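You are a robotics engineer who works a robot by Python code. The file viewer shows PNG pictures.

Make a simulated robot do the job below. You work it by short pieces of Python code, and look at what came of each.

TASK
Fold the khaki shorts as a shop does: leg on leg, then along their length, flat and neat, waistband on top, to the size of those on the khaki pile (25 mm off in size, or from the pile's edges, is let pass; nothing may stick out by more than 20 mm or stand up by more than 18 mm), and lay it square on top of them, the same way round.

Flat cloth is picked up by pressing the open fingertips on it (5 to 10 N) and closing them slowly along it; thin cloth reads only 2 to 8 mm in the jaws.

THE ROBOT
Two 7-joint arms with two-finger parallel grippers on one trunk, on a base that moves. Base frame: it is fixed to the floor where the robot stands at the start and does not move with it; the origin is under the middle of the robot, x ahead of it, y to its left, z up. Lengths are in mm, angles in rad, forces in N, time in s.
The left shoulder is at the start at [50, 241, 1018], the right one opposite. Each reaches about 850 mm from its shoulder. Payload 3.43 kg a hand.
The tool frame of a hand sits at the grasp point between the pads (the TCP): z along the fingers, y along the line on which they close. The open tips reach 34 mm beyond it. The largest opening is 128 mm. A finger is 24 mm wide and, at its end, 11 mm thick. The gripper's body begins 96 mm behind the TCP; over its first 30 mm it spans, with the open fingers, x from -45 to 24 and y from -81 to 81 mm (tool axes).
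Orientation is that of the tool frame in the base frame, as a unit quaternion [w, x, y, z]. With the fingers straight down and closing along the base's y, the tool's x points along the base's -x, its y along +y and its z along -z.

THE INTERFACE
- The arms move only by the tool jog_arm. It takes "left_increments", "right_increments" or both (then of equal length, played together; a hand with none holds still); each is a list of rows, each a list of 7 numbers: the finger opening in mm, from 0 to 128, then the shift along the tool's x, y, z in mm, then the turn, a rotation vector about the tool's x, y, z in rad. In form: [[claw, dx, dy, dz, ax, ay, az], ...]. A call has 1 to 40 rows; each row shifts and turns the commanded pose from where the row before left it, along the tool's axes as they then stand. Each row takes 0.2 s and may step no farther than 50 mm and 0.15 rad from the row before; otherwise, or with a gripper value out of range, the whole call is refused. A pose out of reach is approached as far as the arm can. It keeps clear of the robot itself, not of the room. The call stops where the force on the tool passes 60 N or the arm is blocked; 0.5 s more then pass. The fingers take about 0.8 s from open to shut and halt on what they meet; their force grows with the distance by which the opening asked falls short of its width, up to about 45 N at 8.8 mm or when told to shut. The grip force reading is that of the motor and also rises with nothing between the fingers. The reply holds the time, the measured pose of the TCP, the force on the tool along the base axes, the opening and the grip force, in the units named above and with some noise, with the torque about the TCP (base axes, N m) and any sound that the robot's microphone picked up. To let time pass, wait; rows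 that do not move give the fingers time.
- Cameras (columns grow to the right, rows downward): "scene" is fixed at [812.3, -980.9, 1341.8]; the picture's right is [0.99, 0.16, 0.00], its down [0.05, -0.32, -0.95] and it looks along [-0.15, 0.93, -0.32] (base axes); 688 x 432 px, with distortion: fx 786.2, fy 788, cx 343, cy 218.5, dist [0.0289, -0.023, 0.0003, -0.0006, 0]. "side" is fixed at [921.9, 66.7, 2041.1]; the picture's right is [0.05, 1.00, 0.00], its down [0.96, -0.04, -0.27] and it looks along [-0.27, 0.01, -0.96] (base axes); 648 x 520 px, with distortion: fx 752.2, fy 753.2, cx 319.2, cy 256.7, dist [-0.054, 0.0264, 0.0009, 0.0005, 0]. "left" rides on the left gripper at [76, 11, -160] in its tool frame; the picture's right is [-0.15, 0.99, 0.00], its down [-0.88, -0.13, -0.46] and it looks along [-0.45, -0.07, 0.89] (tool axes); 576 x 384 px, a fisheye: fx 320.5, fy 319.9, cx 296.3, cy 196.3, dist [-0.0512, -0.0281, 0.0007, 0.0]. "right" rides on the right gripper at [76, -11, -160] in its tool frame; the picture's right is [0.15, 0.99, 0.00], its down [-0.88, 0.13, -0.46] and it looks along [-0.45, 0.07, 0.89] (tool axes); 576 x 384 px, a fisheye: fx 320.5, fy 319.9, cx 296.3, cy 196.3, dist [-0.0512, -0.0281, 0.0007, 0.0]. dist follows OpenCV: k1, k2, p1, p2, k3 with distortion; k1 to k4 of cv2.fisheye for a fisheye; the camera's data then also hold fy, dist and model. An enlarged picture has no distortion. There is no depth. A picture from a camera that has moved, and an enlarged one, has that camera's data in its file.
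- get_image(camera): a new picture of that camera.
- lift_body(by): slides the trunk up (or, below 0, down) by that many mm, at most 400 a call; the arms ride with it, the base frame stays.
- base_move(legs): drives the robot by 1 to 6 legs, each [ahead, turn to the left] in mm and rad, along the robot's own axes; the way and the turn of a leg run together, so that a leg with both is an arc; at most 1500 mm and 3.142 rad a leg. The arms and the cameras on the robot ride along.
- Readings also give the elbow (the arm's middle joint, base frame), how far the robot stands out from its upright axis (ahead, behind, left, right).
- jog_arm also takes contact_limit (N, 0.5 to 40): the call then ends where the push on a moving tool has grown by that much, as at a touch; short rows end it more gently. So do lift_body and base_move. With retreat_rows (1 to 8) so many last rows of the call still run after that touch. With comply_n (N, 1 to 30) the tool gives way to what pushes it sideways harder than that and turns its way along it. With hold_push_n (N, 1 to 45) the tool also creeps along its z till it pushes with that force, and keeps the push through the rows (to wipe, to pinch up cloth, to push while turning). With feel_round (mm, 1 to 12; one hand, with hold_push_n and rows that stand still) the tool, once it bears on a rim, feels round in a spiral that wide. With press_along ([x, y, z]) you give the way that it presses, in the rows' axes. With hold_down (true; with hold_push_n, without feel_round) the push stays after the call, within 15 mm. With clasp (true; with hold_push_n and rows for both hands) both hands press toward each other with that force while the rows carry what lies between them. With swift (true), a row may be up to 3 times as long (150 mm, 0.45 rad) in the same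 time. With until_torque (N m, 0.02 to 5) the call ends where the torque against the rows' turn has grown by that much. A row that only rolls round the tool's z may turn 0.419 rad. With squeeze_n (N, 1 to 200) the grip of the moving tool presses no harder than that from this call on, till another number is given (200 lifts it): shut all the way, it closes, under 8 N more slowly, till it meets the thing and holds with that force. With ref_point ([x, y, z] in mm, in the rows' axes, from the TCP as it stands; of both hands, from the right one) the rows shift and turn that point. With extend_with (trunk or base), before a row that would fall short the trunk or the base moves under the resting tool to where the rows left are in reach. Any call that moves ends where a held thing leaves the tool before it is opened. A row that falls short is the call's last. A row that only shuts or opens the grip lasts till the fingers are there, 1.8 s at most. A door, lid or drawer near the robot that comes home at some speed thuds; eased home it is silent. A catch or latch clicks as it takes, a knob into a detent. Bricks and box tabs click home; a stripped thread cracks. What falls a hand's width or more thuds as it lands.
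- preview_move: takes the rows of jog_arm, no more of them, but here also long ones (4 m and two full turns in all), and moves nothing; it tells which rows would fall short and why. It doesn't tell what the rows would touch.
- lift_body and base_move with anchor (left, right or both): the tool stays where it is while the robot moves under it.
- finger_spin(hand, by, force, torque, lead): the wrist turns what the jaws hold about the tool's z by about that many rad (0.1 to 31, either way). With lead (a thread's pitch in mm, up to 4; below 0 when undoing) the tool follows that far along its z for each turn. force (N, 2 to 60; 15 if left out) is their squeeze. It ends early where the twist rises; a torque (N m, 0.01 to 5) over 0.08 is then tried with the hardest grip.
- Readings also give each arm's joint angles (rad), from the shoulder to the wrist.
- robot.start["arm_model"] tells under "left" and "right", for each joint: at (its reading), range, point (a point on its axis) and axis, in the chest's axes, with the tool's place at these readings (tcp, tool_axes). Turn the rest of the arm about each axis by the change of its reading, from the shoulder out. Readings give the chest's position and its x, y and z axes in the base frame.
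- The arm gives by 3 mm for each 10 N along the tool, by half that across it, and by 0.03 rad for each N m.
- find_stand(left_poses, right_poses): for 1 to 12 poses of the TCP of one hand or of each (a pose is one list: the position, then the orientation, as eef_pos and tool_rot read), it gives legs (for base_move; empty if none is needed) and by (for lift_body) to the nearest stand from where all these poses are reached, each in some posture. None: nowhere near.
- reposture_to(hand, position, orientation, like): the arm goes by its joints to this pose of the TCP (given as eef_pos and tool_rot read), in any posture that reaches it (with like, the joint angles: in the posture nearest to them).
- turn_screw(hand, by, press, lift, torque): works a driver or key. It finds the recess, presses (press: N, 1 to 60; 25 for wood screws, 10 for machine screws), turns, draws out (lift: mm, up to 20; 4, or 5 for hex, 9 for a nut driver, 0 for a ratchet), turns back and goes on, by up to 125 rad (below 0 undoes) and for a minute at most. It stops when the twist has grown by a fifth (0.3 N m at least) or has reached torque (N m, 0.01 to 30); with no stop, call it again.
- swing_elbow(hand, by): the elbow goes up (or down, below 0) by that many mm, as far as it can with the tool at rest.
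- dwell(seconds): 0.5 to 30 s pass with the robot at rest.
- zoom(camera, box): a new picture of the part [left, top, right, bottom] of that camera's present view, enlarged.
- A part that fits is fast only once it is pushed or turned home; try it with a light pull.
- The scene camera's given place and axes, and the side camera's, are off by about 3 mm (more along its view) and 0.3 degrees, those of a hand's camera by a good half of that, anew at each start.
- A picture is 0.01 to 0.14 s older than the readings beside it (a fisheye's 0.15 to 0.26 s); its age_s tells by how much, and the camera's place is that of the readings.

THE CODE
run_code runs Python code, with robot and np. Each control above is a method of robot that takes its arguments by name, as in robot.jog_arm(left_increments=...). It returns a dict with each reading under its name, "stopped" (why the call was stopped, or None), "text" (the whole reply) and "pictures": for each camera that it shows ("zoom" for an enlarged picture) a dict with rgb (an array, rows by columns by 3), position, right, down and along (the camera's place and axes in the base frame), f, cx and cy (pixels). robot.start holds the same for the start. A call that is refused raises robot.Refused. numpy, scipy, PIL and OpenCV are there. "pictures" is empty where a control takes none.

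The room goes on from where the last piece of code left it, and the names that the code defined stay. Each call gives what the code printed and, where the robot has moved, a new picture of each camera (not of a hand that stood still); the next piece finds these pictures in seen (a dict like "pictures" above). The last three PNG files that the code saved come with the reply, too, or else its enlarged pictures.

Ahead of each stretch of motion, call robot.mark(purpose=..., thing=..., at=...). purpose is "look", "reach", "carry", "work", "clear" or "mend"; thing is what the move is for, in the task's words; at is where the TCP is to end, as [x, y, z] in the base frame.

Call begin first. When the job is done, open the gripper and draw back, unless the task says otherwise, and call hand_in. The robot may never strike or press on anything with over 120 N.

Request:
begin()

```text
The code runs in /workdir/runs/start0.
time: 0.0
left_eef_pos: [386.0, 212.7, 1097.9]
left_tool_rot: [0.003, -0.001, 1.0, 0.001]
left_contact_force: [0.0, 0.0, 0.0]
left_torque: [0.0, 0.0, 0.0]
left_gripper_width: 127.9
left_gripper_force: 0.0
left_joint angles: [2.705, 0.616, -2.131, 1.564, 2.424, -1.794, 0.782]
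left_elbow: [171.0, 407.0, 1252.0]
right_eef_pos: [436.1, -61.1, 1032.5]
right_tool_rot: [0.0, 0.0, 1.0, 0.0]
right_contact_force: [0.0, 0.0, 0.0]
right_torque: [0.0, 0.0, 0.0]
right_gripper_width: 127.9
right_gripper_force: 0.0
right_joint angles: [2.299, 0.293, -1.798, 1.391, -0.89, 1.703, -2.079]
right_elbow: [279.0, -312.0, 1216.0]
trunk travel left (down, up): [-190.0, 211.0]
robot x, y, heading: [-0.5, -1.3, -0.002]
stands out: [480.0, 280.0, 480.0, 380.0]
chest position: [0.0, -0.0, 1018.4]
chest axes: [[1.0, 0.0, 0.0], [0.0, 1.0, 0.0], [0.0, 0.0, 1.0]]
at 0 s; pictures: scene, right, left, side
```

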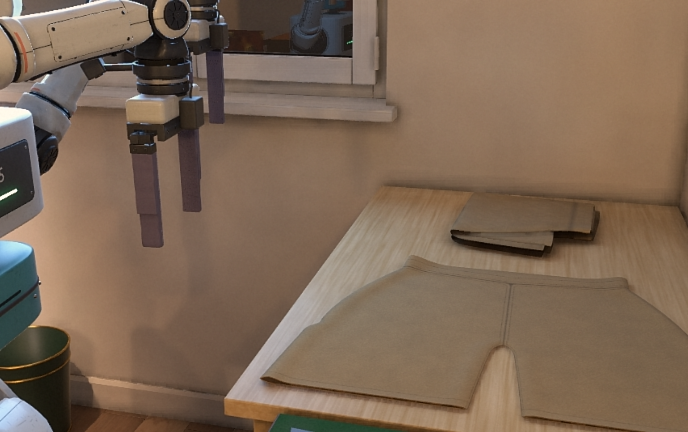

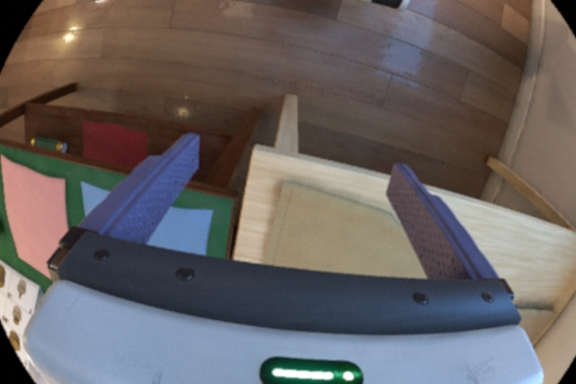

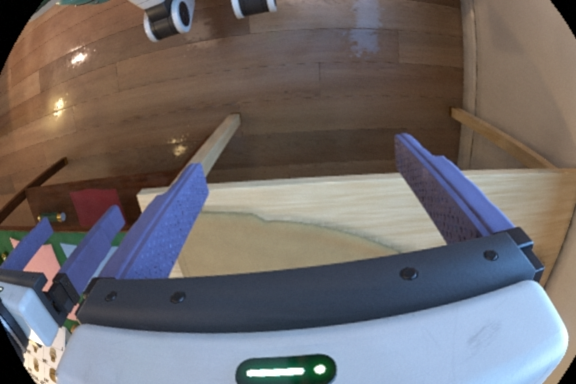

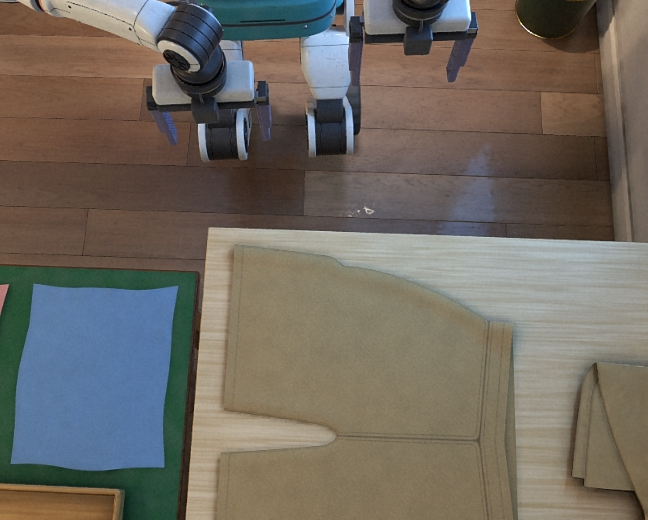

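```python
import numpy as np, cv2
from PIL import Image
print(robot.start.keys())
for k,v in robot.start['pictures'].items():
    print(k,{a:(b if a!='rgb' else b.shape) for a,b in v.items()})
print(robot.start['arm_model'])
z1=robot.zoom(camera='scene',box=[420,170,620,280])
z2=robot.zoom(camera='side',box=[528,340,648,520])
z3=robot.zoom(camera='scene',box=[230,170,688,432])
for n,z in (('a',z1),('b',z2),('c',z3)):
    p=z['pictures']['zoom']
    print({a:(b if a!='rgb' else b.shape) for a,b in p.items()})
    Image.fromarray(p['rgb']).save(n+'.png')
```

```text
dict_keys(['stopped', 'text', 'time', 'left_eef_pos', 'left_tool_rot', 'left_contact_force', 'left_torque', 'left_gripper_width', 'left_gripper_force', 'left_joint angles', 'left_elbow', 'right_eef_pos', 'right_tool_rot', 'right_contact_force', 'right_torque', 'right_gripper_width', 'right_gripper_force', 'right_joint angles', 'right_elbow', 'trunk travel left (down, up)', 'robot x, y, heading', 'stands out', 'chest position', 'chest axes', 'pictures', 'arm_model'])
scene {'position': array([ 812.3, -980.9, 1341.8]), 'right': array([0.9873, 0.1591, 0.    ]), 'down': array([ 0.0513, -0.318 , -0.9467]), 'along': array([-0.1507,  0.9347, -0.3221]), 'f': 786.2, 'cx': 343.0, 'cy': 218.5, 'fy': 788.0, 'dist': array([ 0.0289, -0.023 ,  0.0003, -0.0006,  0.    ]), 'model': 'radial', 'age_s': 0.038, 'rgb': (432, 688, 3)}
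right {'position': array([ 360.1,  -72. , 1191.9]), 'right': array([-0.1483,  0.989 ,  0.002 ]), 'down': array([0.8803, 0.1311, 0.456 ]), 'along': array([ 0.4506,  0.0694, -0.89  ]), 'f': 320.5, 'cx': 296.3, 'cy': 196.3, 'fy': 319.9, 'dist': array([-0.0512, -0.0281,  0.0007,  0.    ]), 'model': 'fisheye', 'age_s': 0.229, 'rgb': (384, 576, 3)}
left {'position': array([ 310.1,  222.6, 1257.8]), 'right': array([0.1437, 0.9896, 0.0044]), 'down': array([ 0.8785, -0.1296,  0.4597]), 'along': array([ 0.4555, -0.0622, -0.888 ]), 'f': 320.5, 'cx': 296.3, 'cy': 196.3, 'fy': 319.9, 'dist': array([-0.0512, -0.0281,  0.0007,  0.    ]), 'model': 'fisheye', 'age_s': 0.186, 'rgb': (384, 576, 3)}
side {'position': array([ 921.9,   66.7, 2041.1]), 'right': array([0.0464, 0.9989, 0.    ]), 'down': array([ 0.9615, -0.0447, -0.2711]), 'along': array([-0.2708,  0.0126, -0.9626]), 'f': 752.2, 'cx': 319.2, 'cy': 256.7, 'fy': 753.2, 'dist': array([-0.054 ,  0.0264,  0.0009,  0.0005,  0.    ]), 'model': 'radial', 'age_s': 0.039, 'rgb': (520, 648, 3)}
{'left': {'at': [2.70526, 0.61662, -2.13157, 1.56399, 2.42479, -1.7949, 0.78226], 'range': [[-1.15192, 2.96706], [-0.40143, 2.56563], [-2.56563, 2.56563], [0.03491, 2.51327], [-2.86234, 2.86234], [-2.00713, 2.00713], [-3.00197, 3.00197]], 'point': [[50.0, 176.8, 0.0], [50.0, 241.2, 0.0], [82.1, 294.9, 68.8], [170.7, 406.6, 233.6], [243.8, 352.3, 269.9], [384.9, 212.2, 315.5], [385.1, 212.3, 260.5]], 'axis': [[0.0, -1.0, 0.0], [-0.9063, 0.0, 0.4226], [-0.3448, -0.5783, -0.7394], [0.6375, 0.4339, -0.6366], [-0.6913, 0.687, -0.224], [-0.7041, -0.7101, -0.0049], [-0.0047, -0.0022, 1.0]], 'slides': [False, False, False, False, False, False, False], 'tcp': [386.0, 212.7, 79.5], 'tool_axes': [[-1.0, -0.0011, -0.0047], [-0.0011, 1.0, 0.0022], [0.0047, 0.0022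, -1.0]]}, 'right': {'at': [2.29825, 0.29322, -1.79751, 1.39103, -0.89047, 1.70379, -2.07886], 'range': [[-1.15192, 2.96706], [-0.40143, 2.56563], [-2.56563, 2.56563], [0.03491, 2.51327], [-2.86234, 2.86234], [-2.00713, 2.00713], [-3.00197, 3.00197]], 'point': [[50.0, -176.7, 0.0], [50.0, -241.1, 0.0], [116.5, -268.0, 59.2], [278.8, -312.1, 197.7], [337.9, -238.0, 222.9], [436.2, -61.3, 250.1], [436.2, -61.2, 195.1]], 'axis': [[0.0, -1.0, 0.0], [0.665, 0.0, -0.7469], [0.715, -0.289, 0.6366], [-0.5994, 0.2152, 0.771], [0.4819, 0.8661, 0.1329], [-0.8739, 0.4861, 0.0008], [-0.0005, 0.0007, -1.0]], 'slides': [False, False, False, False, False, False, False], 'tcp': [436.1, -61.1, 14.1], 'tool_axes': [[-1.0, -0.0004, 0.0005], [-0.0004, 1.0, 0.0007], [-0.0005, 0.0007, -1.0]]}}
{'position': array([ 812.3, -980.9, 1341.8]), 'right': array([0.9873, 0.1591, 0.    ]), 'down': array([ 0.0513, -0.318 , -0.9467]), 'along': array([-0.1507,  0.9347, -0.3221]), 'f': 2714.4, 'cx': -266.0, 'cy': 194.3, 'age_s': 0.038, 'rgb': (433, 688, 3)}
{'position': array([ 921.9,   66.7, 2041.1]), 'right': array([0.0464, 0.9989, 0.    ]), 'down': array([ 0.9615, -0.0447, -0.2711]), 'along': array([-0.2708,  0.0126, -0.9626]), 'f': 2137.6, 'cx': -302.1, 'cy': -237.4, 'age_s': 0.039, 'rgb': (520, 648, 3)}
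{'position': array([ 812.3, -980.9, 1341.8]), 'right': array([0.9873, 0.1591, 0.    ]), 'down': array([ 0.0513, -0.318 , -0.9467]), 'along': array([-0.1507,  0.9347, -0.3221]), 'f': 1184.6, 'cx': 170.1, 'cy': 103.0, 'age_s': 0.038, 'rgb': (433, 688, 3)}
at 0 s; pictures: a.png, b.png, c.png
```

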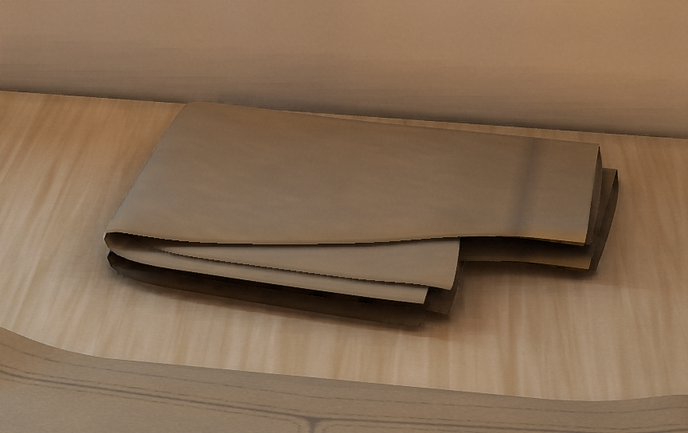

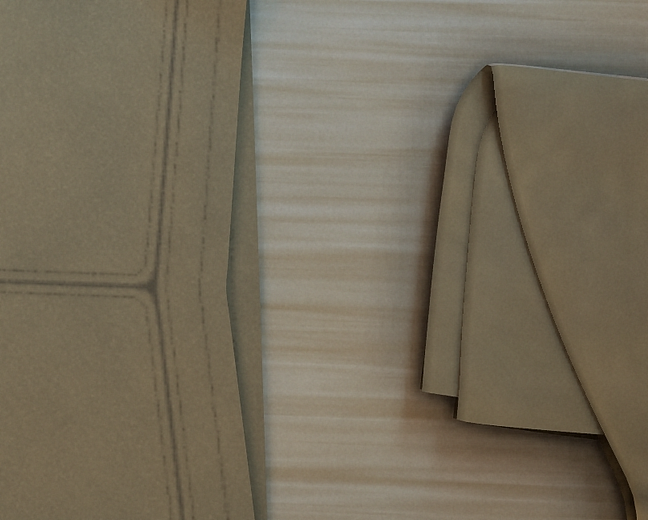

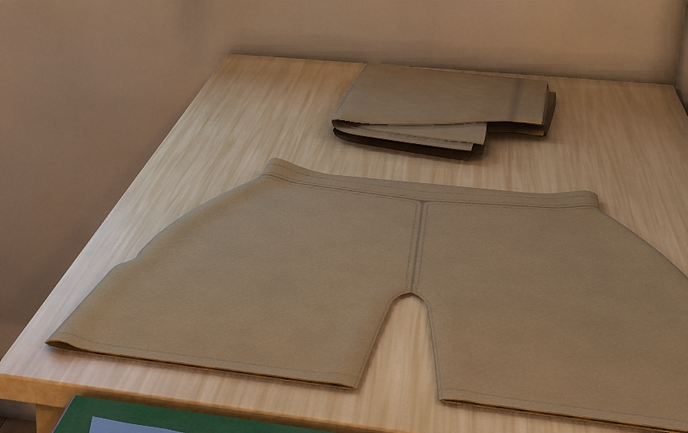

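```python
from scipy.spatial.transform import Rotation as R
def ray(p,u,v):
    f=p['f']; fy=p.get('fy',f)
    K=np.array([[f,0,p['cx']],[0,fy,p['cy']],[0,0,1.]])
    pt=np.array([[[u,v]]],float)
    if p.get('model')=='fisheye':
        xy=cv2.fisheye.undistortPoints(pt,K,np.array(p['dist'],float))[0,0]
    elif p.get('model')=='radial':
        xy=cv2.undistortPoints(pt,K,np.array(p['dist'],float))[0,0]
    else:
        xy=np.array([(u-p['cx'])/f,(v-p['cy'])/fy])
    d=xy[0]*np.array(p['right'])+xy[1]*np.array(p['down'])+np.array(p['along'])
    return np.array(p['position'],float),d/np.linalg.norm(d)
def onz(p,u,v,z):
    o,d=ray(p,u,v); return o+d*(z-o[2])/d[2]
def tri(*obs):
    A=np.zeros((3,3));b=np.zeros(3);rs=[]
    for p,u,v in obs:
        o,d=ray(p,u,v);M=np.eye(3)-np.outer(d,d);A+=M;b+=M@o;rs.append((o,M))
    x=np.linalg.solve(A,b)
    return x.round(1),[round(float(np.linalg.norm(M@(x-o))),1) for o,M in rs]
def proj(p,X):
    X=np.atleast_2d(np.array(X,float))-np.array(p['position'])
    c=np.stack([X@p['right'],X@p['down'],X@p['along']],1)
    f=p['f']; fy=p.get('fy',f)
    K=np.array([[f,0,p['cx']],[0,fy,p['cy']],[0,0,1.]])
    if p.get('model')=='fisheye':
        r=np.hypot(c[:,0],c[:,1]); th=np.arctan2(r,c[:,2]); k=p['dist']
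        td=th*(1+k[0]*th**2+k[1]*th**4+k[2]*th**6+k[3]*th**8)
        s=td/np.maximum(r,1e-9)
        uv=np.stack([f*c[:,0]*s+p['cx'],fy*c[:,1]*s+p['cy']],1)
        uv[th>1.35]=-1e4
        return uv
    x=c[:,0]/c[:,2];y=c[:,1]/c[:,2]
    if p.get('model')=='radial':
        k1,k2,p1,p2,k3=p['dist'];r2=x*x+y*y;g=1+k1*r2+k2*r2**2+k3*r2**3
        x,y=x*g+2*p1*x*y+p2*(r2+2*x*x),y*g+p1*(r2+2*y*y)+2*p2*x*y
    return np.stack([f*x+p['cx'],fy*y+p['cy']],1)
def ortho(p,z,xr,yr,s=1.0,grid=50,name=None):
    # image: columns = +y, rows = +x (as in the side camera)
    xs=np.arange(xr[0],xr[1],1/s);ys=np.arange(yr[0],yr[1],1/s)
    Y,X=np.meshgrid(ys,xs)
    uv=proj(p,np.stack([X.ravel(),Y.ravel(),np.full(X.size,z)],1)).astype(np.float32)
    im=cv2.remap(p['rgb'],uv[:,0].reshape(X.shape),uv[:,1].reshape(X.shape),cv2.INTER_CUBIC)
    if grid:
        ov=im.copy()
        for x in range(int(np.ceil(xr[0]/grid))*grid,int(xr[1]),grid):
            r=int((x-xr[0])*s);cv2.line(ov,(0,r),(im.shape[1],r),(0,255,255),1)
        for y in range(int(np.ceil(yr[0]/grid))*grid,int(yr[1]),grid):
            c=int((y-yr[0])*s);cv2.line(ov,(c,0),(c,im.shape[0]),(0,255,255),1)
        im=cv2.addWeighted(ov,.25,im,.75,0)
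        for x in range(int(np.ceil(xr[0]/grid))*grid,int(xr[1]),grid):
            r=int((x-xr[0])*s);cv2.putText(im,str(x),(2,r-2),0,.4,(255,255,0),1)
        for y in range(int(np.ceil(yr[0]/grid))*grid,int(yr[1]),grid):
            c=int((y-yr[0])*s);cv2.putText(im,str(y),(c+2,12),0,.4,(255,255,0),1)
    if name: Image.fromarray(im).save(name)
    return im
S0=robot.start['pictures']
sc,sd=S0['scene'],S0['side']
print('table corner',tri((sc,224,398),(sd,209,227)))
print('hem outer',tri((sc,261,378),(sd,234,245)))
print('hem inner',tri((sc,467,407),(sd,223,409)))
print('crotch',tri((sc,503,346),(sd,336,436)))
print('waist',tri((sc,411,255),(sd,512,323)))
print('hem inner2',tri((sc,522,416),(sd,220,453)))
za,zb,zc=[z['pictures']['zoom'] for z in (z1,z2,z3)]
print('pile top fold',tri((za,105,236),(zb,490,66)))
print('pile hem',tri((za,455,289),(zb,457,418)))
print('pile hem2',tri((za,424,303),(zb,422,390)))
```

```text
table corner (array([ 508.6, -107.4,  783.1]), [3.6, 3.6])
hem outer (array([546.8, -63.1, 791.1]), [4.3, 4.3])
hem inner (array([825.3, -87. , 788. ]), [4.2, 4.2])
crotch (array([876.6,  96.1, 783.5]), [4.1, 4.1])
waist (array([711.4, 399.8, 802.1]), [7.9, 7.9])
hem inner2 (array([894.6, -93.3, 785.8]), [3.6, 3.6])
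pile top fold (array([783.1, 529.9, 808.1]), [5.5, 5.5])
pile hem (array([977. , 484.4, 803.4]), [7.2, 7.2])
pile hem2 (array([960.3, 468.4, 800. ]), [6.1, 6.1])
at 0 s; pictures: none, as the robot has not moved
```

```python
ortho(sd,785,(450,1100),(-200,700),1.2,name='a.png')
ortho(sc,785,(450,1400),(-200,900),1.0,name='b.png')
ortho(za,805,(700,1200),(400,800),2.0,name='c.png')
```

```text
at 0 s; pictures: a.png, b.png, c.png
```

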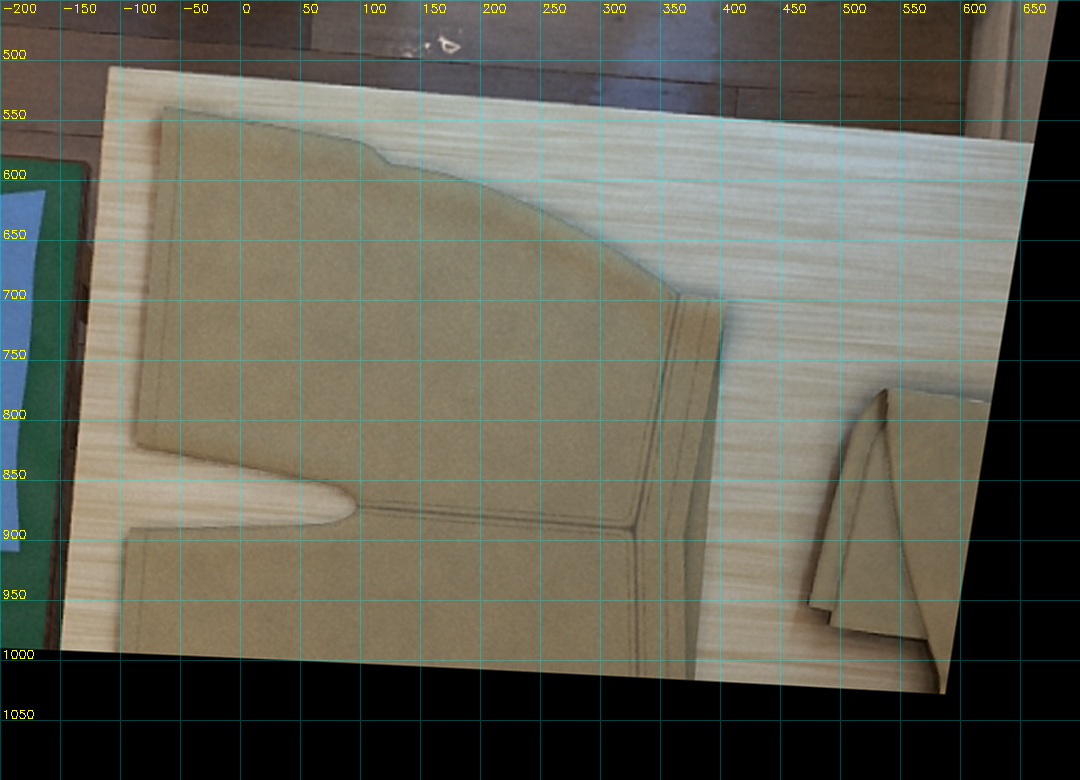

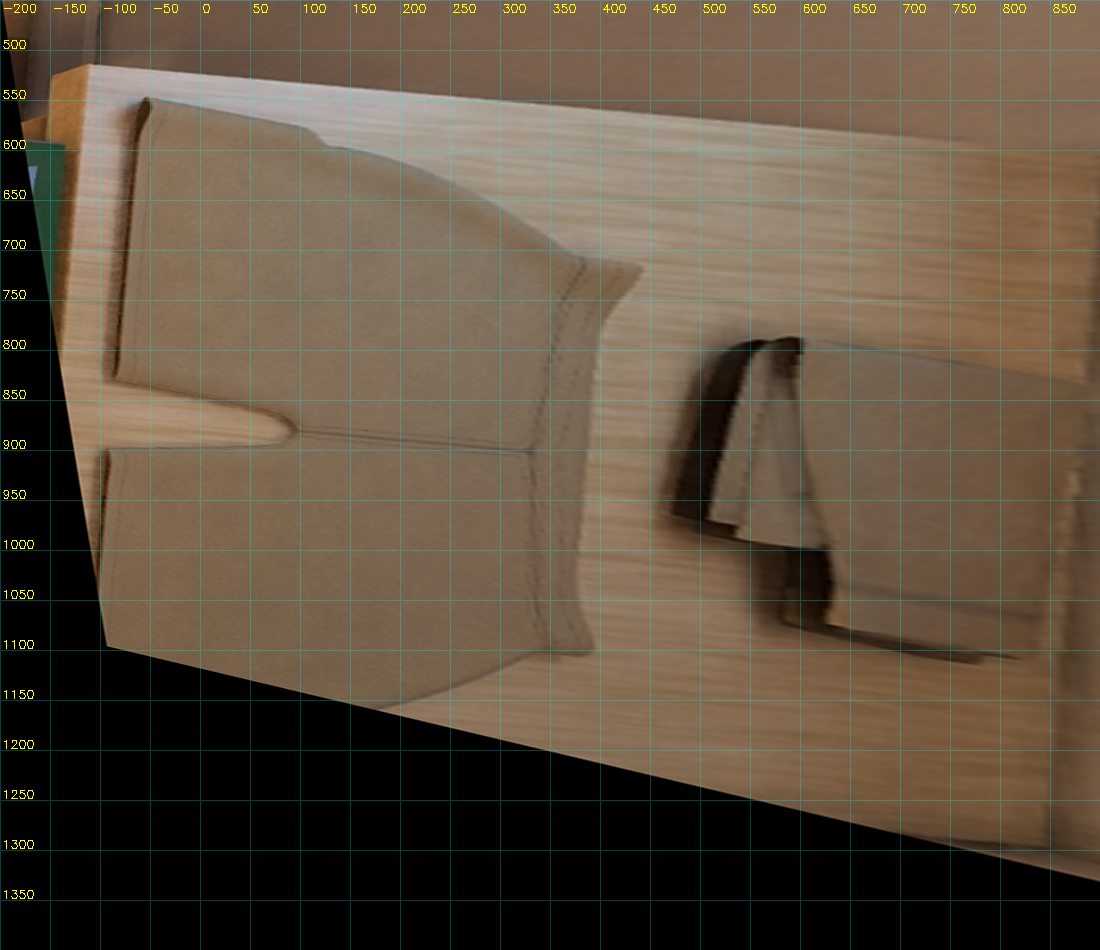

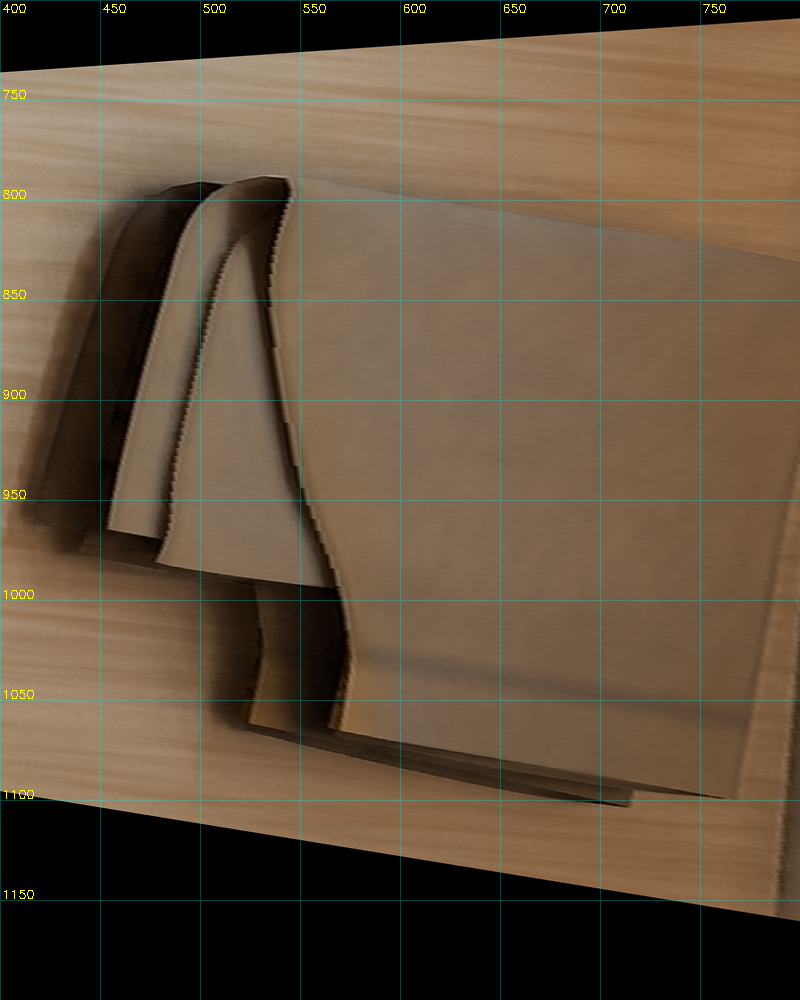

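```python
def quat(M):
    q=R.from_matrix(M).as_quat(); return [q[3],q[0],q[1],q[2]]
def mat(q): return R.from_quat([q[1],q[2],q[3],q[0]]).as_matrix()
DOWN=np.array([[-1,0,0],[0,1,0],[0,0,-1.]])
def ori(yaw=0,tilt=0,tdir=0):
    # yaw about base z (deg); tilt: fingers point toward azimuth tdir by tilt deg
    M=R.from_euler('z',yaw,degrees=True).as_matrix()@DOWN
    a=np.radians(tdir); ax=np.array([np.sin(a),-np.cos(a),0])
    return R.from_rotvec(ax*np.radians(tilt)).as_matrix()@M
print(ori(0,30,0)[:,2])
for t in (0,15,30,45):
    q=quat(ori(-5,t,-5))
    for nm,L,Rr in (('far',[1075,350,815],[1150,-90,815]),('pile',[1090,740,850],[1060,590,850])):
        try:
            r=robot.find_stand(left_poses=[L+q],right_poses=[Rr+q]); print(t,nm,r['text'])
        except Exception as e: print(t,nm,'ERR',e)
z=robot.zoom(camera='side',box=[120,0,420,240]);Image.fromarray(z['pictures']['zoom']['rgb']).save('a.png')
z=robot.zoom(camera='scene',box=[0,80,300,432]);Image.fromarray(z['pictures']['zoom']['rgb']).save('b.png')
Image.fromarray(S0['right']['rgb']).resize((1152,768),Image.LANCZOS).save('c.png')
```

```text
[ 0.5        0.        -0.8660254]
0 far legs: None
by: None
0 pile legs: None
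by: None
15 far legs: None
by: None
15 pile legs: None
by: None
30 far legs: None
by: None
30 pile legs: [[0.0, 1.012], [707.5, 0.0], [0.0, -1.012]]
by: 0.0
45 far legs: [[0.0, 0.541], [437.3, 0.0], [0.0, -0.541]]
by: 100.0
45 pile legs: [[0.0, 1.012], [707.5, 0.0], [0.0, -1.012]]
by: 0.0
at 0 s; pictures: scene, side, a.png, b.png, c.png
```

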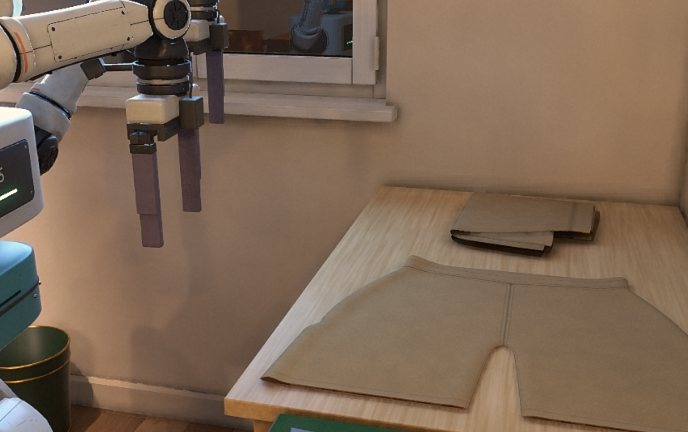

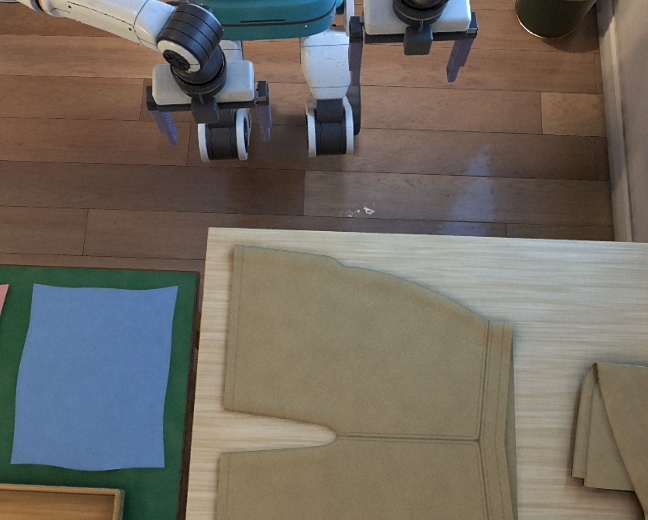

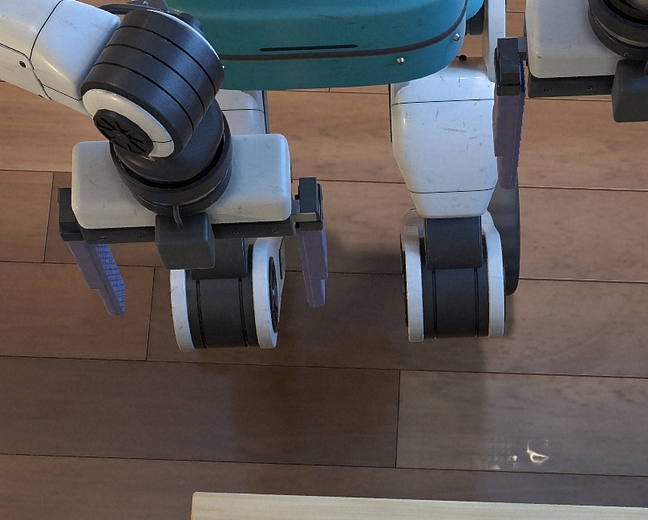

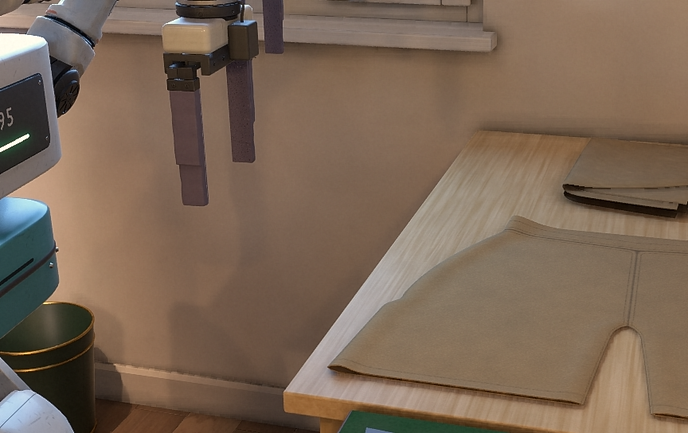

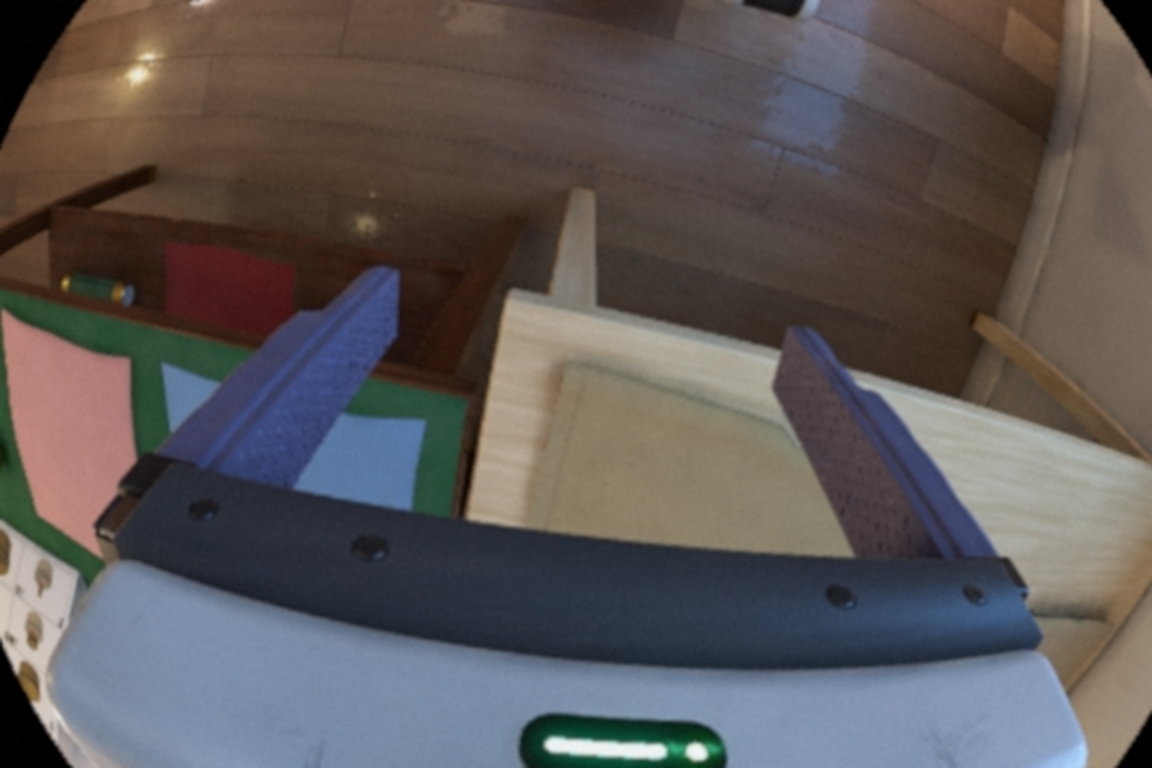

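```python
def zm(cam,box,name=None):
    p=robot.zoom(camera=cam,box=box)['pictures']['zoom']
    if name: Image.fromarray(p['rgb']).save(name)
    return p
print('teal rivet',tri((sc,37,296),(sd,305,28)),tri((sc,39,283),(sd,331,17)))
print('table far-left corner',onz(sc,385,186,783), onz(sc,680,206,783))
print('wall base side',onz(sd,612,230,0),onz(sd,598,10,0),onz(sd,632,230,90))
print('bin',tri((sc,68,335),(sd,590,5)), onz(sd,545,38,0))
print('table leg', onz(S0['right'],291,96,0), onz(S0['left'],236,115,0), 'leg2',onz(S0['left'],453,113,0),onz(S0['right'],490,160,0))
print('knee', tri((S0['left'],168,40),(sd,224,160)), tri((S0['left'],257,15),(sd,330,155)))
for y in (800,850,900):
    o,d=ray(sc,397,113); print('sill end',o+d*(y-o[1])/d[1])
for y in (-100,0,100):
    for nm,uv in (('teal top',(33,250)),('teal front',(40,290)),('teal low',(40,310)),('chest',(43,200)),('knee',(52,425))):
        o,d=ray(sc,*uv); print(nm,(o+d*(y-o[1])/d[1]).round(),end=' ')
    print()
p1=zm('side',[200,380,380,520],'a.png')
p2=zm('side',[420,300,560,520],'b.png')
p3=zm('scene',[380,240,540,330],'c.png')
```

```text
teal rivet (array([143.8,  77.9, 822. ]), [4.5, 4.5]) (array([120.9, 126.8, 821.4]), [3.4, 3.4])
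table far-left corner [614.73990518 907.03248419 783.        ] [1303.8142182   852.74356804  783.        ]
wall base side [306.96366618 936.05888192   0.        ] [-416.91846732 1007.14114934    0.        ] [336.54377351 953.34897231  90.        ]
bin (array([-234.6,  835.5,  330. ]), [15.7, 15.7]) [-322.96500682  825.21735413    0.        ]
table leg [550.63421764 -60.94867162   0.        ] [552.81710589 -53.37188914   0.        ] leg2 [647.42219016 874.37611498   0.        ] [643.19529751 883.1038144    0.        ]
knee (array([ 212.3, -124. ,  392.6]), [2.5, 2.5]) (array([201.5, 130.5, 369.2]), [4.6, 4.6])
sill end [650.51320708 800.         989.63750854]
sill end [645.9709309  850.         979.75030287]
sill end [641.42865472 900.         969.8630972 ]
teal top [ 263. -100.  973.] teal front [ 265. -100.  917.] teal low [ 261. -100.  888.] chest [ 286. -100. 1042.] knee [ 256. -100.  710.] 
teal top [201.   0. 931.] teal front [203.   0. 869.] teal low [199.   0. 836.] chest [ 226.    0. 1008.] knee [193.   0. 639.] 
teal top [138. 100. 889.] teal front [141. 100. 820.] teal low [136. 100. 785.] chest [166. 100. 974.] knee [130. 100. 567.]
at 0 s; pictures: a.png, b.png, c.png
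```

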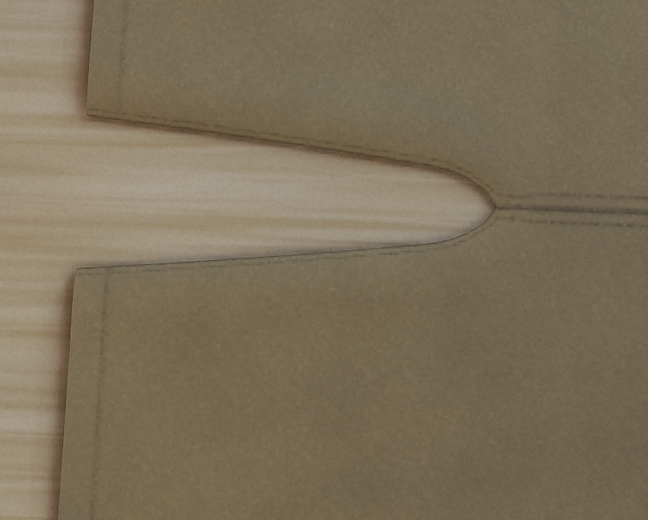

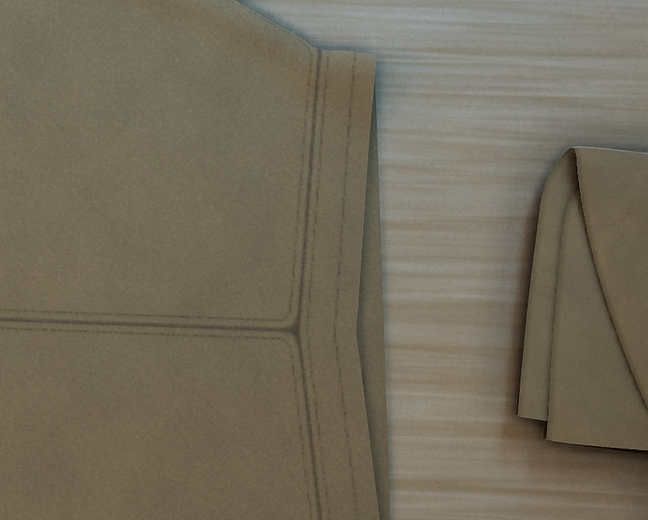

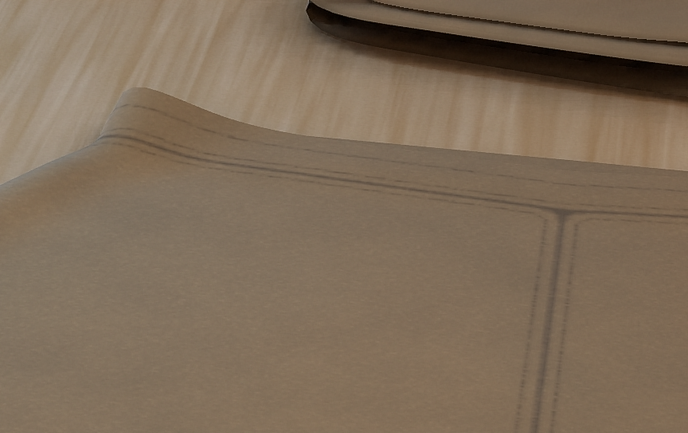

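```python
from scipy.optimize import least_squares
from scipy.spatial.transform import Slerp
AM=robot.start['arm_model']
def fk(h,q):
    m=AM[h];Rm=np.eye(3);t=np.zeros(3);pts=[]
    for i in range(7):
        p=np.array(m['point'][i]);a=np.array(m['axis'][i]);a=a/np.linalg.norm(a)
        pts.append(Rm@p+t)
        Ri=R.from_rotvec(a*(q[i]-m['at'][i])).as_matrix()
        t=t+Rm@(p-Ri@p);Rm=Rm@Ri
    return Rm@np.array(m['tcp'])+t, Rm@np.array(m['tool_axes']).T, pts
def ik(h,P,M,q0):
    rg=np.array(AM[h]['range']);q0=np.clip(q0,rg[:,0]+1e-3,rg[:,1]-1e-3)
    def f(q):
        p,m,_=fk(h,q)
        return np.r_[p-P,300*R.from_matrix(m@M.T).as_rotvec(),1.0*(q-q0)]
    s=least_squares(f,q0,bounds=(rg[:,0],rg[:,1]))
    return s.x,np.linalg.norm(s.fun[:6])
def Rz(d): return R.from_euler('z',d,degrees=True).as_matrix()
# shorts frame
ang=-4.5; C=np.array([874.,96,0]); EA=Rz(ang)[:,0]; EB=Rz(ang)[:,1]
def W(a,b,z): return C+a*EA+b*EB+np.array([0,0,z])
def AB(p): d=np.array(p,float)-C; return np.array([d@EA,d@EB,d[2]]).round(1)
def O(yaw,tilt=0,tdir=0): return ori(yaw+ang,tilt,tdir+ang)
def tcp(tip,M): return np.array(tip)-34*M[:,2]
def test(seq,sa,sb):
    q={h:np.array(AM[h]['at']) for h in ('left','right')}
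    for nm,th,lift,L,Rr in seq:
        B=W(sa,sb,1018+lift);Hb=Rz(th+ang);out=nm.ljust(10)
        for h,(tip,M) in (('left',L),('right',Rr)):
            P=Hb.T@(tcp(tip,M)-B);Mm=Hb.T@M
            p0,m0,_=fk(h,q[h]);sl=Slerp([0,1],R.from_matrix([m0,Mm]))
            for s in (.25,.5,.75,1): q[h],e=ik(h,p0+(P-p0)*s,sl(s).as_matrix(),q[h])
            _,_,pts=fk(h,q[h])
            out+=' | %s e%.0f d%.0f q%s el%s wr%s'%(h[0],e,np.linalg.norm(pts[5]-pts[1]),np.round(q[h],1),(Hb@pts[3]+B).round(),pts[5].round())
        print(out)
T=782
def seq(th1,th2,lift,Ka=-200,Kb=40):
    return [('pinch1',th1,lift,(W(0,235,T),O(-90)),(W(0,-135,T),O(-90))),
     ('top1',th1,lift,(W(150,235+Kb,T+300),O(-90,55)),(W(150,-135+Kb,T+280),O(-90,55))),
     ('lay1',th1,lift,(W(Ka+25,235+Kb,T+15),O(-90,35)),(W(Ka+45,-135+Kb,T+15),O(-90,35))),
     ('pinch2',th1,lift,(W(Ka+40,7+Kb,T),O(0)),(W(Ka+245,7+Kb,T),O(0))),
     ('up2',th1,lift,(W(Ka+40,107+Kb,T+300),O(-20)),(W(Ka+235,37+Kb,T+300),O(-20))),
     ('top2',th2,lift,(W(225,640,T+295),O(-94,65,-4)),(W(210,440,T+295),O(-94,65,-4))),
     ('lay2',th2,lift,(W(-80,665,T+45),O(-94,45,-4)),(W(-95,465,T+45),O(-94,45,-4)))]
np.set_printoptions(linewidth=250,suppress=True)
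test(seq(-8,15,90),-555,300)
print()
test(seq(-8,20,90),-555,250)
```

```text
pinch1     | l e0 d560 q[ 1.7 -0.  -2.1  1.   2.  -1.2 -0.6] el[ 741.  574. 1141.] wr[559.  13. -56.] | r e0 d574 q[ 1.7  0.5 -2.2  0.8 -1.1  1.3 -1.5] el[ 576.   -9. 1136.] wr[ 610. -354.  -56.]
top1       | l e0 d493 q[ 2.3  0.1 -2.2  1.4  1.4 -1.  -0.1] el[ 684.  633. 1304.] wr[483.  43. 129.] | r e0 d503 q[ 2.1  0.7 -2.2  1.3 -1.6  0.6 -1. ] el[ 500.  -46. 1228.] wr[ 534. -324.  109.]
lay1       | l e0 d307 q[ 2.1 -0.1 -2.2  2.2  1.1 -1.2  1. ] el[ 702.  548. 1240.] wr[226.   7. -90.] | r e0 d288 q[ 2.1  1.5 -2.5  2.3 -2.3  0.8 -0.6] el[ 309. -117. 1111.] wr[ 298. -357.  -90.]
pinch2     | l e11 d566 q[ 1.4 -0.4 -1.6  0.9  1.4 -1.5  1.4] el[ 683.  468. 1067.] wr[ 422. -182.  -56.] | r e0 d587 q[ 1.6  0.2 -2.   0.7 -1.2  1.3 -2.8] el[ 633.   87. 1115.] wr[ 629. -167.  -56.]
up2        | l e0 d552 q[ 1.9 -0.2 -1.2  1.   1.7 -2.   1.1] el[ 699.  525. 1222.] wr[412. -97. 244.] | r e10 d611 q[ 2.  -0.1 -2.   0.1 -1.1  1.9 -2.7] el[ 626.  181. 1230.] wr[ 603. -141.  241.]
top2       | l e0 d567 q[ 1.7  0.4 -1.5  0.9  1.3 -0.6 -1.2] el[ 621.  832. 1142.] wr[610. 206.  83.] | r e0 d563 q[ 2.1 -0.1 -2.3  0.9 -1.9  1.1  0. ] el[ 696.  318. 1241.] wr[544.  17.  83.]
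lay2       | l e0 d339 q[ 1.4  1.2 -1.6  2.1  0.8 -0.8 -0.7] el[ 432.  983. 1078.] wr[373. 292. -90.] | r e0 d438 q[ 2.  -0.3 -2.2  1.7 -1.8  1.3  0.8] el[ 680.  373. 1214.] wr[307. 102. -90.]

pinch1     | l e0 d536 q[ 1.8  0.1 -2.1  1.1  2.  -1.2 -0.6] el[ 746.  572. 1154.] wr[552.  62. -56.] | r e0 d560 q[ 1.8  0.5 -2.2  1.  -1.1  1.2 -1.4] el[ 578.  -49. 1147.] wr[ 603. -304.  -56.]
top1       | l e0 d469 q[ 2.3  0.3 -2.2  1.5  1.3 -1.  -0.1] el[ 683.  633. 1302.] wr[476.  92. 129.] | r e0 d491 q[ 2.2  0.7 -2.2  1.4 -1.7  0.6 -0.8] el[ 508.  -78. 1244.] wr[ 527. -274.  109.]
lay1       | l e0 d267 q[ 2.   0.1 -2.2  2.4  1.  -1.3  1. ] el[ 724.  552. 1221.] wr[219.  56. -90.] | r e0 d265 q[ 2.1  1.3 -2.5  2.4 -2.4  0.9 -0.3] el[ 359. -166. 1138.] wr[ 291. -308.  -90.]
pinch2     | l e0 d538 q[ 1.6 -0.3 -1.8  1.1  1.7 -1.4  1.5] el[ 705.  449. 1113.] wr[ 419. -146.  -56.] | r e0 d588 q[ 1.6  0.1 -2.   0.7 -1.2  1.3 -2.7] el[ 638.   65. 1113.] wr[ 622. -118.  -56.]
up2        | l e0 d519 q[ 2.1  0.  -1.4  1.2  2.  -1.9  1.1] el[ 702.  540. 1260.] wr[406. -47. 244.] | r e13 d611 q[ 2.  -0.2 -1.9  0.1 -1.1  1.9 -2.6] el[ 622.  156. 1230.] wr[593. -93. 240.]
top2       | l e0 d600 q[ 1.7  0.2 -1.4  0.5  1.6 -0.6 -1.7] el[ 610.  751. 1141.] wr[643. 199.  83.] | r e0 d578 q[ 2.  -0.2 -2.3  0.8 -1.8  1.1 -0. ] el[ 700.  314. 1230.] wr[560.  16.  83.]
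lay2       | l e0 d380 q[ 1.4  1.1 -1.6  1.9  0.9 -0.7 -0.9] el[ 399.  934. 1076.] wr[414. 305. -90.] | r e0 d468 q[ 2.  -0.4 -2.2  1.5 -1.7  1.3  0.8] el[ 671.  367. 1209.] wr[331. 122. -90.]
at 0 s; pictures: none, as the robot has not moved
```

```python
last=robot.start
def show(r):
    global last
    last=r
    print('stopped:',r.get('stopped'),'t',r['time'],'base',r['robot x, y, heading'],'chest',r['chest position'],'out',r['stands out'])
    for h in ('left','right'):
        M=mat(r[h+'_tool_rot']);p=np.array(r[h+'_eef_pos'])
        print(h,'tcp',p,'tipAB',AB(p+34*M[:,2]),'z',M[:,2].round(2),'F',r[h+'_contact_force'],'w',r[h+'_gripper_width'],'gf',r[h+'_gripper_force'],'el',r[h+'_elbow'],'q',np.round(r[h+'_joint angles'],2))
h0=np.radians(65);h1=np.radians(-9.5);P=W(-558,258,0)
s,Rad=np.linalg.solve([[np.cos(h0),np.sin(h0)-np.sin(h1)],[np.sin(h0),np.cos(h1)-np.cos(h0)]],P[:2])
print(P,s,Rad)
robot.mark(purpose='reach',thing='khaki shorts',at=list(W(0,235,816)))
r=robot.lift_body(by=100);show(r)
r=robot.base_move(legs=[[0,float(h0)],[float(s),0],[float(Rad*(h0-h1)),float(h1-h0)]]);show(r);print(r['text'])
```

```text
[337.96257447 396.98484752   0.        ] 320.4499039218864 189.04519867728578
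stopped: None t 1.8 base [-0.5, -1.3, -0.002] chest [0.2, 0.1, 1118.4] out [480.0, 280.0, 480.0, 380.0]
left tcp [ 386.3  212.9 1197.2] tipAB [-495.2   78.4 1163.2] z [ 0.  0. -1.] F [-1.0, -1.3, 0.2] w 127.9 gf 0.1 el [171.0, 407.0, 1352.0] q [ 2.7   0.62 -2.13  1.57  2.42 -1.79  0.78]
right tcp [ 436.4  -61.2 1131.6] tipAB [-424.  -191.1 1097.6] z [-0.  0. -1.] F [0.1, -1.8, 0.7] w 127.9 gf 0.1 el [279.0, -312.0, 1316.0] q [ 2.3   0.29 -1.8   1.39 -0.89  1.7  -2.08]
stopped: None t 10.2 base [336.4, 394.9, -0.166] chest [338.0, 398.2, 1118.5] out [480.0, 280.0, 480.0, 380.0]
left tcp [ 754.1  544.  1197.7] tipAB [-154.5  437.3 1163.7] z [ 0.01  0.   -1.  ] F [-1.4, -0.5, -0.1] w 127.9 gf 0.1 el [574.0, 771.0, 1352.0] q [ 2.7   0.62 -2.13  1.56  2.42 -1.79  0.78]
right tcp [ 758.2  265.7 1132.2] tipAB [-128.8  160.2 1098.2] z [ 0.  0. -1.] F [-0.2, -0.4, 0.3] w 127.9 gf 0.0 el [562.0, 44.0, 1315.0] q [ 2.29  0.29 -1.79  1.39 -0.9   1.7  -2.08]
time: 10.2
left_eef_pos: [754.1, 544.0, 1197.7]
left_tool_rot: [0.003, 0.083, 0.997, 0.001]
left_contact_force: [-1.4, -0.5, -0.1]
left_torque: [0.04, -0.15, -0.11]
left_gripper_width: 127.9
left_gripper_force: 0.1
left_joint angles: [2.704, 0.616, -2.131, 1.564, 2.424, -1.794, 0.782]
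left_elbow: [574.0, 771.0, 1352.0]
right_eef_pos: [758.2, 265.7, 1132.2]
right_tool_rot: [0.0, 0.083, 0.997, 0.001]
right_contact_force: [-0.2, -0.4, 0.3]
right_torque: [-0.09, 0.02, 0.18]
right_gripper_width: 127.9
right_gripper_force: 0.0
right_joint angles: [2.293, 0.293, -1.792, 1.391, -0.895, 1.705, -2.077]
right_elbow: [562.0, 44.0, 1315.0]
trunk travel left (down, up): [-290.0, 111.0]
robot x, y, heading: [336.4, 394.9, -0.166]
stands out: [480.0, 280.0, 480.0, 380.0]
chest position: [338.0, 398.2, 1118.5]
chest axes: [[0.9862, -0.1656, -0.0002], [0.1656, 0.9862, 0.0001], [0.0002, -0.0001, 1.0]]
at 10 s; pictures: scene, right, left, side
```

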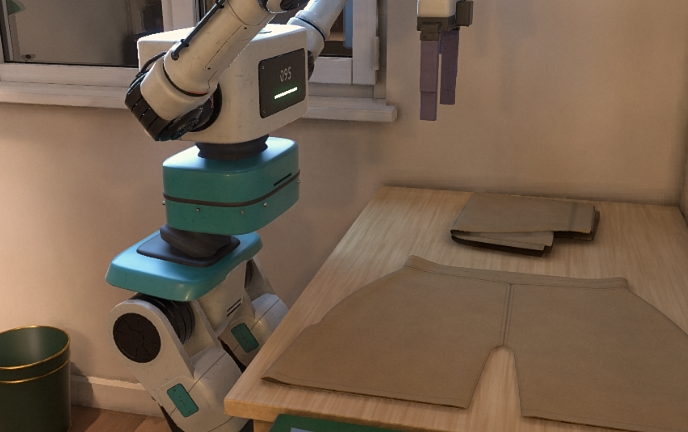

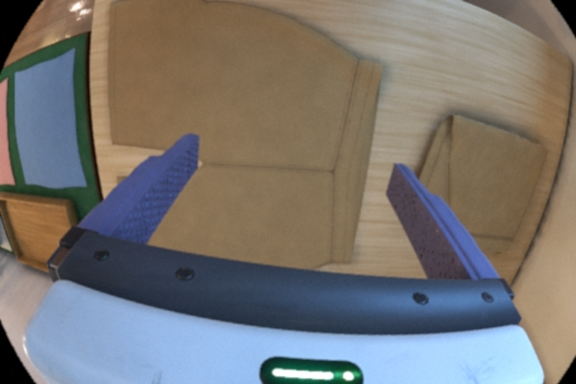

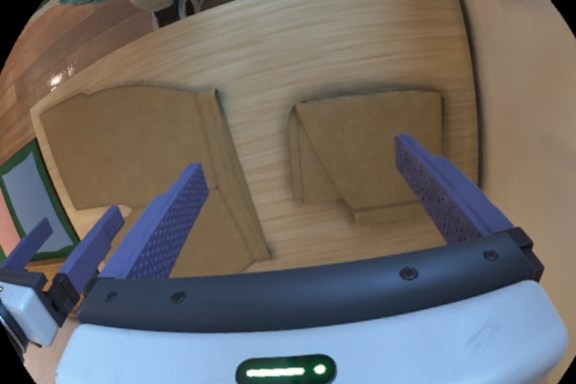

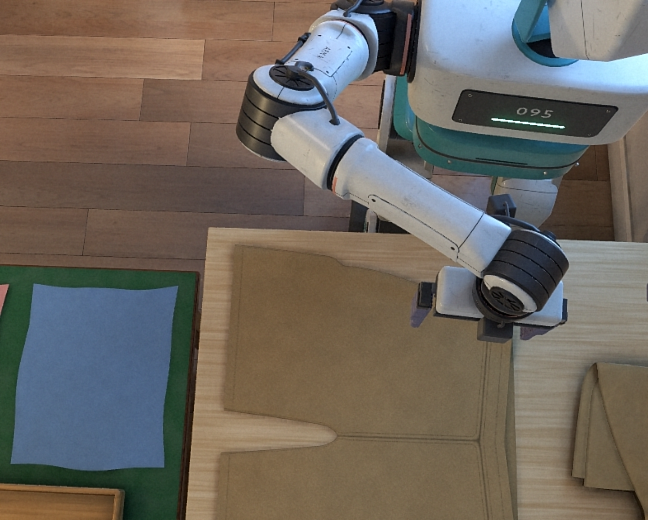

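```python
S1=dict(seen)
pl=zm('left',[275,70,485,240],'a.png')
pr=zm('right',[400,95,576,255],'b.png')
ortho(pl,812,(740,1160),(430,930),2.0,name='c.png')
for p in (pl,pr): print({a:(b if a!='rgb' else b.shape) for a,b in p.items()})
```

```text
{'position': array([ 680.9,  566.4, 1357.5]), 'right': array([0.3056, 0.9521, 0.0044]), 'down': array([ 0.845 , -0.2733,  0.4597]), 'along': array([ 0.4388, -0.1367, -0.888 ]), 'f': 700.7, 'cx': 49.6, 'cy': 407.9, 'age_s': 0.17, 'rgb': (576, 576, 3)}
{'position': array([ 681.4,  267.6, 1291.7]), 'right': array([0.0177, 0.9998, 0.0024]), 'down': array([ 0.89  , -0.0168,  0.4557]), 'along': array([ 0.4556, -0.006 , -0.8902]), 'f': 497.4, 'cx': -168.4, 'cy': 349.8, 'age_s': 0.213, 'rgb': (576, 576, 3)}
at 10 s; pictures: a.png, b.png, c.png
```

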